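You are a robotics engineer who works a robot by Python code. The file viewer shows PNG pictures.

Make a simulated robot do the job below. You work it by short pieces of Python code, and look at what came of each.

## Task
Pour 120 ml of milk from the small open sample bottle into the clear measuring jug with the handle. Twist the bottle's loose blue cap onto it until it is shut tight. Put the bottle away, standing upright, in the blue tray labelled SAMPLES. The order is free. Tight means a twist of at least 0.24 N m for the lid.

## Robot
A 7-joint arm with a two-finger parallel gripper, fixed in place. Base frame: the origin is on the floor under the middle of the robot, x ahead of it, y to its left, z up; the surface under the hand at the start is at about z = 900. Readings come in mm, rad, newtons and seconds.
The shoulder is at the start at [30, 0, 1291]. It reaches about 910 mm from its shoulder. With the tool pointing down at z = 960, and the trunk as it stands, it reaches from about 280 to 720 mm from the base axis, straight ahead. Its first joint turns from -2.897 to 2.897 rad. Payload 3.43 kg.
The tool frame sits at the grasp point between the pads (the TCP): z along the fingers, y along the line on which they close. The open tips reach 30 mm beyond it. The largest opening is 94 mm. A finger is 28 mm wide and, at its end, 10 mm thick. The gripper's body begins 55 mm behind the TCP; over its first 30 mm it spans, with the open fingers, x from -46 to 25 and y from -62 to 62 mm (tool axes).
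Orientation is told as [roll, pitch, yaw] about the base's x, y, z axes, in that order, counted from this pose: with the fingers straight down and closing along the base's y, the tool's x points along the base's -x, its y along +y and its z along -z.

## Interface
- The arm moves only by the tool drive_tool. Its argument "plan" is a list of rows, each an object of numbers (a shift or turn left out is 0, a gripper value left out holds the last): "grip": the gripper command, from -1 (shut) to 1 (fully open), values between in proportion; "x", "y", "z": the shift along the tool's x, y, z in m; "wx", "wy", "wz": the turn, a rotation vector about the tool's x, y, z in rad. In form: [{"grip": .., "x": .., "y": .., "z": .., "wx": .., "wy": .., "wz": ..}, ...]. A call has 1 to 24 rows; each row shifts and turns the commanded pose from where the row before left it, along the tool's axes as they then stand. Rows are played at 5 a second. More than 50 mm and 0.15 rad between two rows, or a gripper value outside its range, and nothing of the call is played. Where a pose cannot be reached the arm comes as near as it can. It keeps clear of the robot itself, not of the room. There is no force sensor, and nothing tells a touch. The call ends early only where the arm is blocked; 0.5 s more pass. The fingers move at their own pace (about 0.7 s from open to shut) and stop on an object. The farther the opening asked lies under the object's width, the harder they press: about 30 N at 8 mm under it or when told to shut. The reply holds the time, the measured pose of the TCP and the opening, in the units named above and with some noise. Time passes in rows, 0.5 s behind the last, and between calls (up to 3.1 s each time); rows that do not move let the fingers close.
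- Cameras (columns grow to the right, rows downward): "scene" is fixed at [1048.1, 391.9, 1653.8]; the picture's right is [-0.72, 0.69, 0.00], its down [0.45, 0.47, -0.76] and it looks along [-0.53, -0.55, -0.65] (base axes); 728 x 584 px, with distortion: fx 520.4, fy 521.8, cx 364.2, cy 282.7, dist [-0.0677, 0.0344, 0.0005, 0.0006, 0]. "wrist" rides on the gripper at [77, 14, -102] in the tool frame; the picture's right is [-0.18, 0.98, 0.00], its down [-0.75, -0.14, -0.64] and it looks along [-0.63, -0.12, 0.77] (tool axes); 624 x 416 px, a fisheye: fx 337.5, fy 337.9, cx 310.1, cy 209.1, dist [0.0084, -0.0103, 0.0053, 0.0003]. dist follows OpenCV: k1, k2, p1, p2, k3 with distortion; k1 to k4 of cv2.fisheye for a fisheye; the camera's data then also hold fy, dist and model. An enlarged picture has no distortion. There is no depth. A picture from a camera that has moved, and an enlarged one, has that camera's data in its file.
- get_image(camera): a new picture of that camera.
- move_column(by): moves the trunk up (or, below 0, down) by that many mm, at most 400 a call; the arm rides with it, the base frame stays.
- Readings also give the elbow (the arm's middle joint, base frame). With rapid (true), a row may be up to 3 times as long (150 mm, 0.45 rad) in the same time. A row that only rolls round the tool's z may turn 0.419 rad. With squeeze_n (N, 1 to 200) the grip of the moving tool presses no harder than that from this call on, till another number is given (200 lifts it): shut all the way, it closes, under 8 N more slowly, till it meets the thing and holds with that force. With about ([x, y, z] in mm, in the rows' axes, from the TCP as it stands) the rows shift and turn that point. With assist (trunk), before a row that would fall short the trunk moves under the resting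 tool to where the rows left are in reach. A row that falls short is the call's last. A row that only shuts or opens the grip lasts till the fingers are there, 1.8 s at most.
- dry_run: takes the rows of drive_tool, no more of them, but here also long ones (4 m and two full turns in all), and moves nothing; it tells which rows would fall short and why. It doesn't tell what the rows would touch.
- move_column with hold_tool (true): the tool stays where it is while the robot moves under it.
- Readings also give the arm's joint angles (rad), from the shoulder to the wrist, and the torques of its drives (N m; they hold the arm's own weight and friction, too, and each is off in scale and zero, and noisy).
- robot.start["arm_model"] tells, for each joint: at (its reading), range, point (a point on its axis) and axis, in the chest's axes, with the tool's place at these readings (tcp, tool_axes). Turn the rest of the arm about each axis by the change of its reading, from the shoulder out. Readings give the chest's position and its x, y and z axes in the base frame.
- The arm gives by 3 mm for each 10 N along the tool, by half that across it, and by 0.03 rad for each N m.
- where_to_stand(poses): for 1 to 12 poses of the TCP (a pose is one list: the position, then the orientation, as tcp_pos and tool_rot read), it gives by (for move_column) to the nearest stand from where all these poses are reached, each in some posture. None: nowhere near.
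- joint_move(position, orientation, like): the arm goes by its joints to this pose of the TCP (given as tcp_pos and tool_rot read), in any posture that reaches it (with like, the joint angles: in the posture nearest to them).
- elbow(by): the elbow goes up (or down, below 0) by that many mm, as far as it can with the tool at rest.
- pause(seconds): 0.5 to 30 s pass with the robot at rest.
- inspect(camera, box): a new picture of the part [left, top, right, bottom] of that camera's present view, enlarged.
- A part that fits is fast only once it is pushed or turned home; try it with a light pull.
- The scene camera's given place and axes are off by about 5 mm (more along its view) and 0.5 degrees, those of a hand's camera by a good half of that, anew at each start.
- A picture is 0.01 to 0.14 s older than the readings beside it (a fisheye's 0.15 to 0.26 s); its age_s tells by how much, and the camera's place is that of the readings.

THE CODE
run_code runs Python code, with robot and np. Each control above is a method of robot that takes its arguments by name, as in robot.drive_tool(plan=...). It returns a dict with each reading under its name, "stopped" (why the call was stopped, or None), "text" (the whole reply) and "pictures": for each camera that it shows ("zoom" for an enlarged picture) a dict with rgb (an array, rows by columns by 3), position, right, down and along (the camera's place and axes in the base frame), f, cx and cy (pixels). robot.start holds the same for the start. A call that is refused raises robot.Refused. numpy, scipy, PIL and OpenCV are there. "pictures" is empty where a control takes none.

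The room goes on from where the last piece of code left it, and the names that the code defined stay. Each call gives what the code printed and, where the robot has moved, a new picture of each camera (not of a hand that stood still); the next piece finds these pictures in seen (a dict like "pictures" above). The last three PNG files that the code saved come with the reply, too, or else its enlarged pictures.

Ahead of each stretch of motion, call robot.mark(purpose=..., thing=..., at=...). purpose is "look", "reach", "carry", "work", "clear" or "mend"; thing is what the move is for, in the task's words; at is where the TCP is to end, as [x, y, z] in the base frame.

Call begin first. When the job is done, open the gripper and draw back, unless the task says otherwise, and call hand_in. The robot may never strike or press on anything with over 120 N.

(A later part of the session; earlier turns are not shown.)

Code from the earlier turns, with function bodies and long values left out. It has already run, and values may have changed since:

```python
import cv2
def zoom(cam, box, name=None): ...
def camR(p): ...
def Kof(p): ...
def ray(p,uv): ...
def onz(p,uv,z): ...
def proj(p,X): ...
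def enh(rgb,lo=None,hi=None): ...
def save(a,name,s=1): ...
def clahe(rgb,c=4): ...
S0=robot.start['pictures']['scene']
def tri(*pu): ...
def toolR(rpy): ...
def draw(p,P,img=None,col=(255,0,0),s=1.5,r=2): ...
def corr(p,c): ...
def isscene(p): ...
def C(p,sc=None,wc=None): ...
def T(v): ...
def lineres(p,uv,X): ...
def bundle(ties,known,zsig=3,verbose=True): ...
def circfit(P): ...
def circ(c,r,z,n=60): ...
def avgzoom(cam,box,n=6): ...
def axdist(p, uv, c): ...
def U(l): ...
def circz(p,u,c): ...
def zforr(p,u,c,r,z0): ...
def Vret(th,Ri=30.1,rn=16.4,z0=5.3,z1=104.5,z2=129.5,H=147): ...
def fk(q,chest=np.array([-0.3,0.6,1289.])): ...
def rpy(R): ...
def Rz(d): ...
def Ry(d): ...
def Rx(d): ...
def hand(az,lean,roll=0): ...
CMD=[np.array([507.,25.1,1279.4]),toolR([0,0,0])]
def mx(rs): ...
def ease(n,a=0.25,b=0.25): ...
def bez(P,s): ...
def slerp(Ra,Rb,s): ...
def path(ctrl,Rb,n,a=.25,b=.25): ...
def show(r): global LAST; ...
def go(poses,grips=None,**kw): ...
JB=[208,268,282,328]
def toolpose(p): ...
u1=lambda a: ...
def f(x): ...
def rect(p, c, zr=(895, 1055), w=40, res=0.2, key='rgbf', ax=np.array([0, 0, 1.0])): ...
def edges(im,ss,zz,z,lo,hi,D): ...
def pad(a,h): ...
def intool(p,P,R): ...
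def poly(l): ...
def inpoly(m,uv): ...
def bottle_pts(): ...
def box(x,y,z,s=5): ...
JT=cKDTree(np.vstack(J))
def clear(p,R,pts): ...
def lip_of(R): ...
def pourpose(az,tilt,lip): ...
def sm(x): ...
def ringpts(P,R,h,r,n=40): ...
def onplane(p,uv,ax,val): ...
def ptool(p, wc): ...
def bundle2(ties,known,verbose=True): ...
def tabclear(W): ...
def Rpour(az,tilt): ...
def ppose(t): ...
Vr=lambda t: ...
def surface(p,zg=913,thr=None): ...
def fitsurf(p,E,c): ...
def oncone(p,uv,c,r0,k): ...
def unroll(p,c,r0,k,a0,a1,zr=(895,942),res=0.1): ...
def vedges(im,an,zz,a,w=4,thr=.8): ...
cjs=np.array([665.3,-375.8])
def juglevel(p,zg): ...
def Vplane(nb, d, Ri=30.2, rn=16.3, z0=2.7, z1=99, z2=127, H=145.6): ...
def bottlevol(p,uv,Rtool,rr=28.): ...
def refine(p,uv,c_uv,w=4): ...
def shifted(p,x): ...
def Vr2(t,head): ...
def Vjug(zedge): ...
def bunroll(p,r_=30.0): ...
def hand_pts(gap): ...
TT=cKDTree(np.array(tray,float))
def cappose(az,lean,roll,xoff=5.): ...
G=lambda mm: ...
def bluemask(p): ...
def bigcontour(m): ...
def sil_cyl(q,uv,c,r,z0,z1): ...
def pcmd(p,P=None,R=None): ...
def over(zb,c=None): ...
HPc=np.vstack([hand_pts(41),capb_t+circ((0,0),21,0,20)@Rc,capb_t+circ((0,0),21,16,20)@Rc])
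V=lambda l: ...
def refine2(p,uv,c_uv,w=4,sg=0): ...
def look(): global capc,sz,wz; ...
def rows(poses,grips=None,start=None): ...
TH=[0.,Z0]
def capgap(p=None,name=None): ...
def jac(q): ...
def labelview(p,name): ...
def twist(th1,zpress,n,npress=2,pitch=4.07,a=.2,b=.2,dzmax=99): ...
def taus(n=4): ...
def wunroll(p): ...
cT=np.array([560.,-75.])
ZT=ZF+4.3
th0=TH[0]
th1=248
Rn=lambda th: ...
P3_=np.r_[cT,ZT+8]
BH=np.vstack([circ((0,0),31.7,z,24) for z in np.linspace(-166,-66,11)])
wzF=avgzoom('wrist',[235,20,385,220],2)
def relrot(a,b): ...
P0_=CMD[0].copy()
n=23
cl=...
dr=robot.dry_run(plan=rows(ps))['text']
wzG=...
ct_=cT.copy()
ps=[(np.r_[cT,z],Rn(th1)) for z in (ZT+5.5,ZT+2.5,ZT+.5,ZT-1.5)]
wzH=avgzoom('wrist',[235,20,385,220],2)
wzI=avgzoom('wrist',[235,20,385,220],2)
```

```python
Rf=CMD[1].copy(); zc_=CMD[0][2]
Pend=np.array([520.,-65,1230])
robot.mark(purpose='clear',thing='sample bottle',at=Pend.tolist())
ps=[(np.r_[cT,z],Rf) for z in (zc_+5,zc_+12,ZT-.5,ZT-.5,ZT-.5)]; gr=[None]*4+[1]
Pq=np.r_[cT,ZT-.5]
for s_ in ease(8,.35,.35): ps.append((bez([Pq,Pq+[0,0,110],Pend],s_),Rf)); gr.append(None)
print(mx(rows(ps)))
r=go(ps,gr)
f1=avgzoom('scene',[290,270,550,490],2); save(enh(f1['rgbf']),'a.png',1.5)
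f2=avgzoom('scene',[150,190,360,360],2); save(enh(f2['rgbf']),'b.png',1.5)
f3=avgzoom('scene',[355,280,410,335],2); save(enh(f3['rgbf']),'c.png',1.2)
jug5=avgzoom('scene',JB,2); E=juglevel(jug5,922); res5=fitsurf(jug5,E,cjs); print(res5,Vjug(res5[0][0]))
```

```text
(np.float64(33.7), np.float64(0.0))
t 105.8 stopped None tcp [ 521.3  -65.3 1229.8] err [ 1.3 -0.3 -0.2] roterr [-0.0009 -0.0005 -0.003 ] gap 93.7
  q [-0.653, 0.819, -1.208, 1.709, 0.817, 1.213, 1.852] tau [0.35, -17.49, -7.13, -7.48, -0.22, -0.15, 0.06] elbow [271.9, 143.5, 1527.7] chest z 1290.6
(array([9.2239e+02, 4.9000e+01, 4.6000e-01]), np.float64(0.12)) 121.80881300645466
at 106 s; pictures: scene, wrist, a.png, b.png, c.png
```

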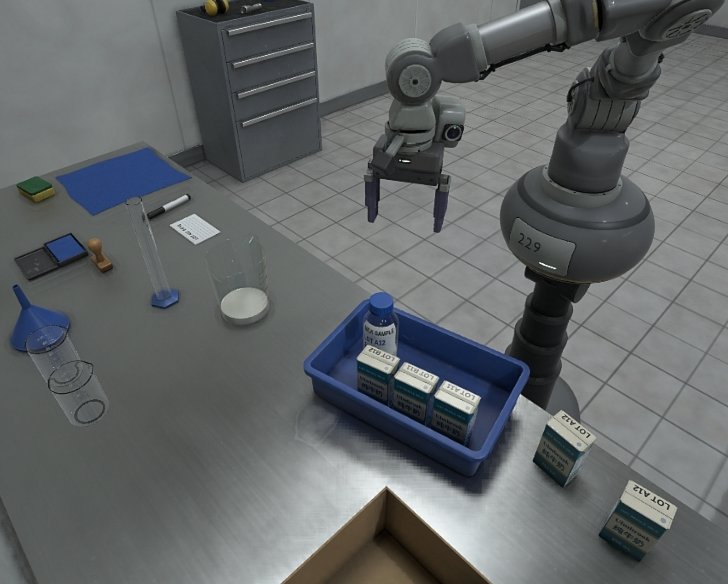

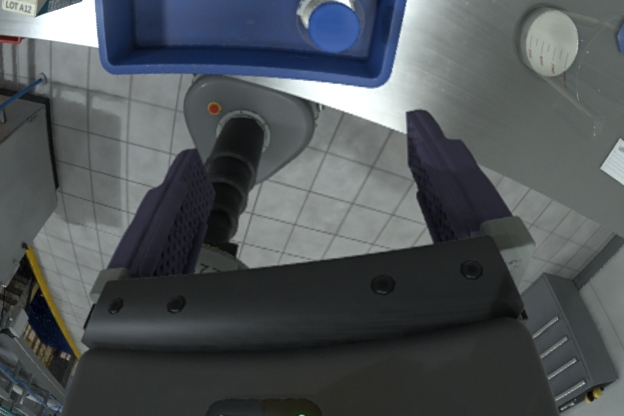

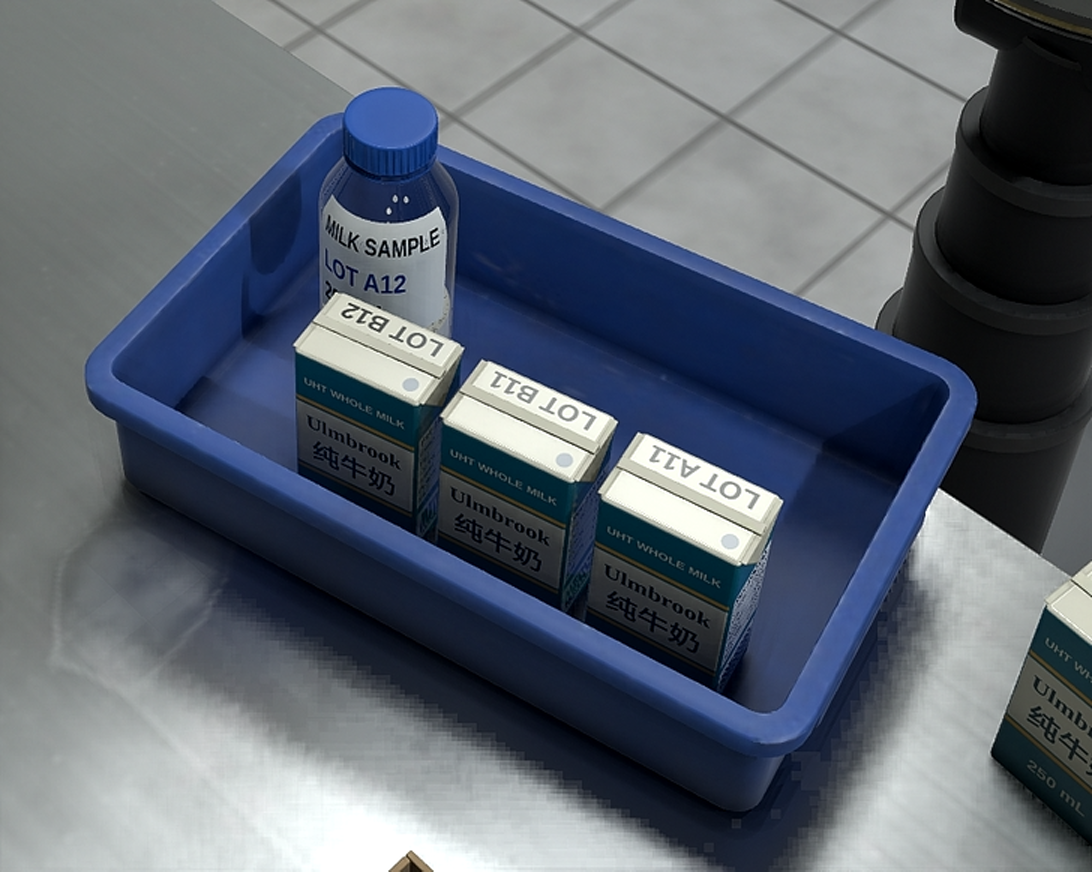

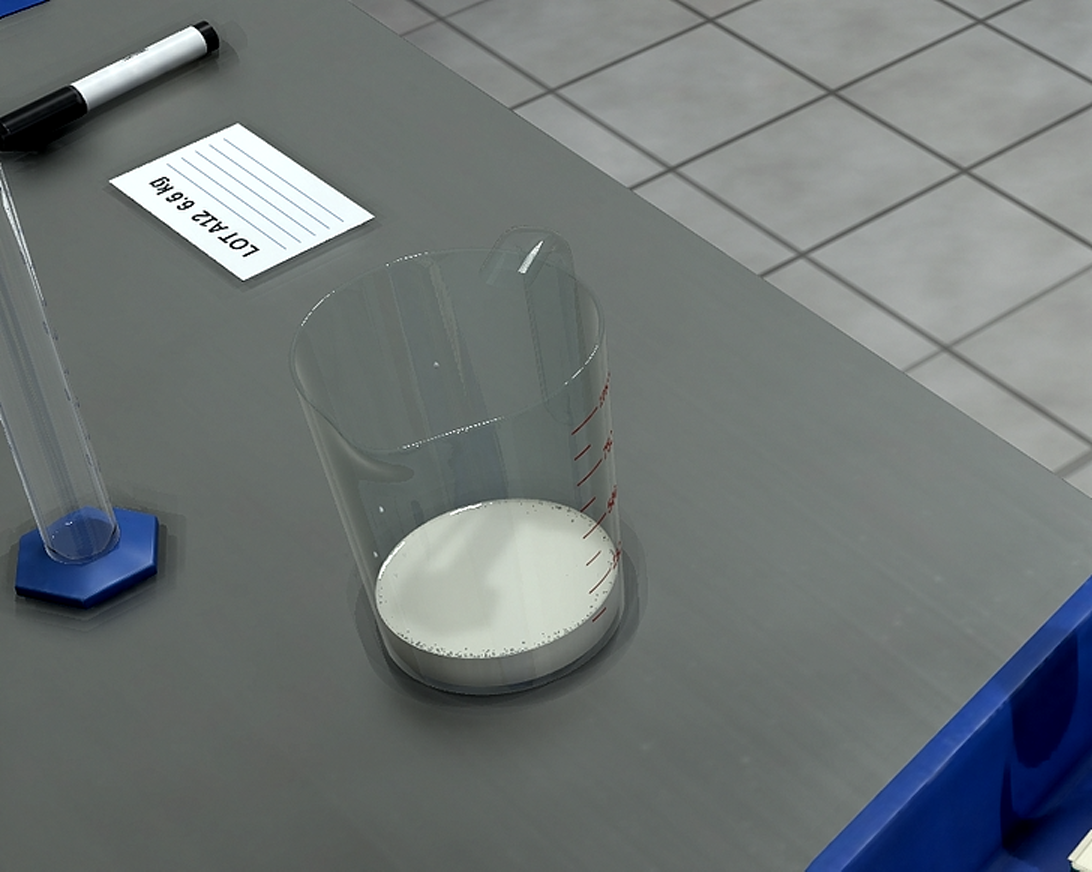

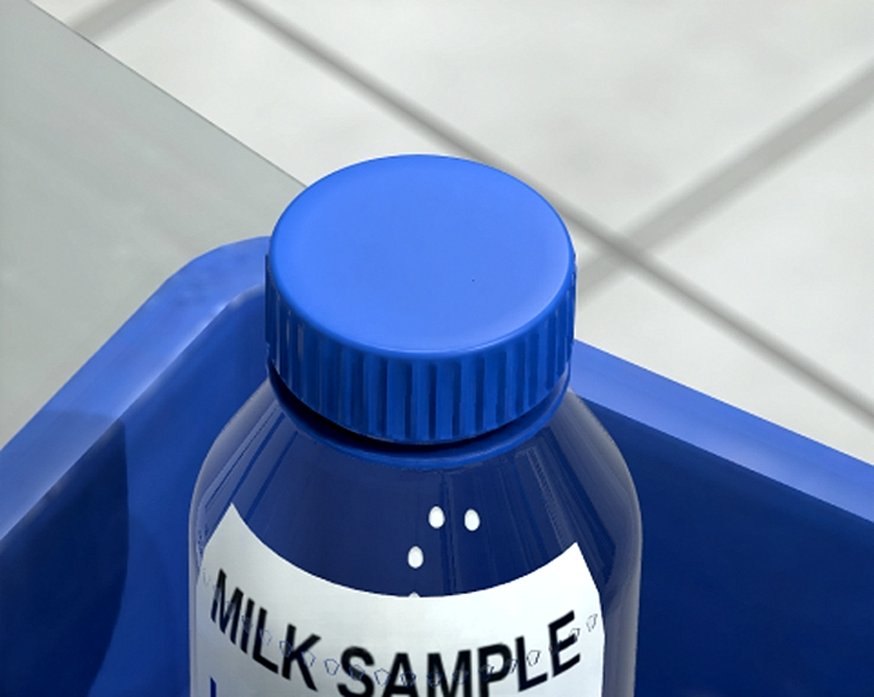

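```python
a=cv2.cvtColor(S0['rgb'],cv2.COLOR_RGB2GRAY); b=cv2.cvtColor(seen['scene']['rgb'],cv2.COLOR_RGB2GRAY)
for nm,(x0,y0,x1,y1) in dict(tray_corner=(300,355,335,385),tray_far=(500,350,535,385),cartons=(392,362,480,420),cylinder=(145,285,185,312),card=(166,210,222,248),pen=(145,190,195,222),beakers=(20,320,115,430),cartonA=(530,408,598,490)).items():
    m=cv2.matchTemplate(b[y0-8:y1+8,x0-8:x1+8],a[y0:y1,x0:x1],cv2.TM_CCOEFF_NORMED); k=np.unravel_index(m.argmax(),m.shape); print(nm,k[1]-8,k[0]-8,round(float(m.max()),2))
```

```text
tray_corner 0 0 1.0
tray_far 0 0 1.0
cartons 0 0 1.0
cylinder 0 0 1.0
card 0 0 1.0
pen 0 0 1.0
beakers 0 0 0.99
cartonA 0 0 1.0
at 106 s; pictures: none, as the robot has not moved
```

Request:
hand_in()

```text
Handed in.
```

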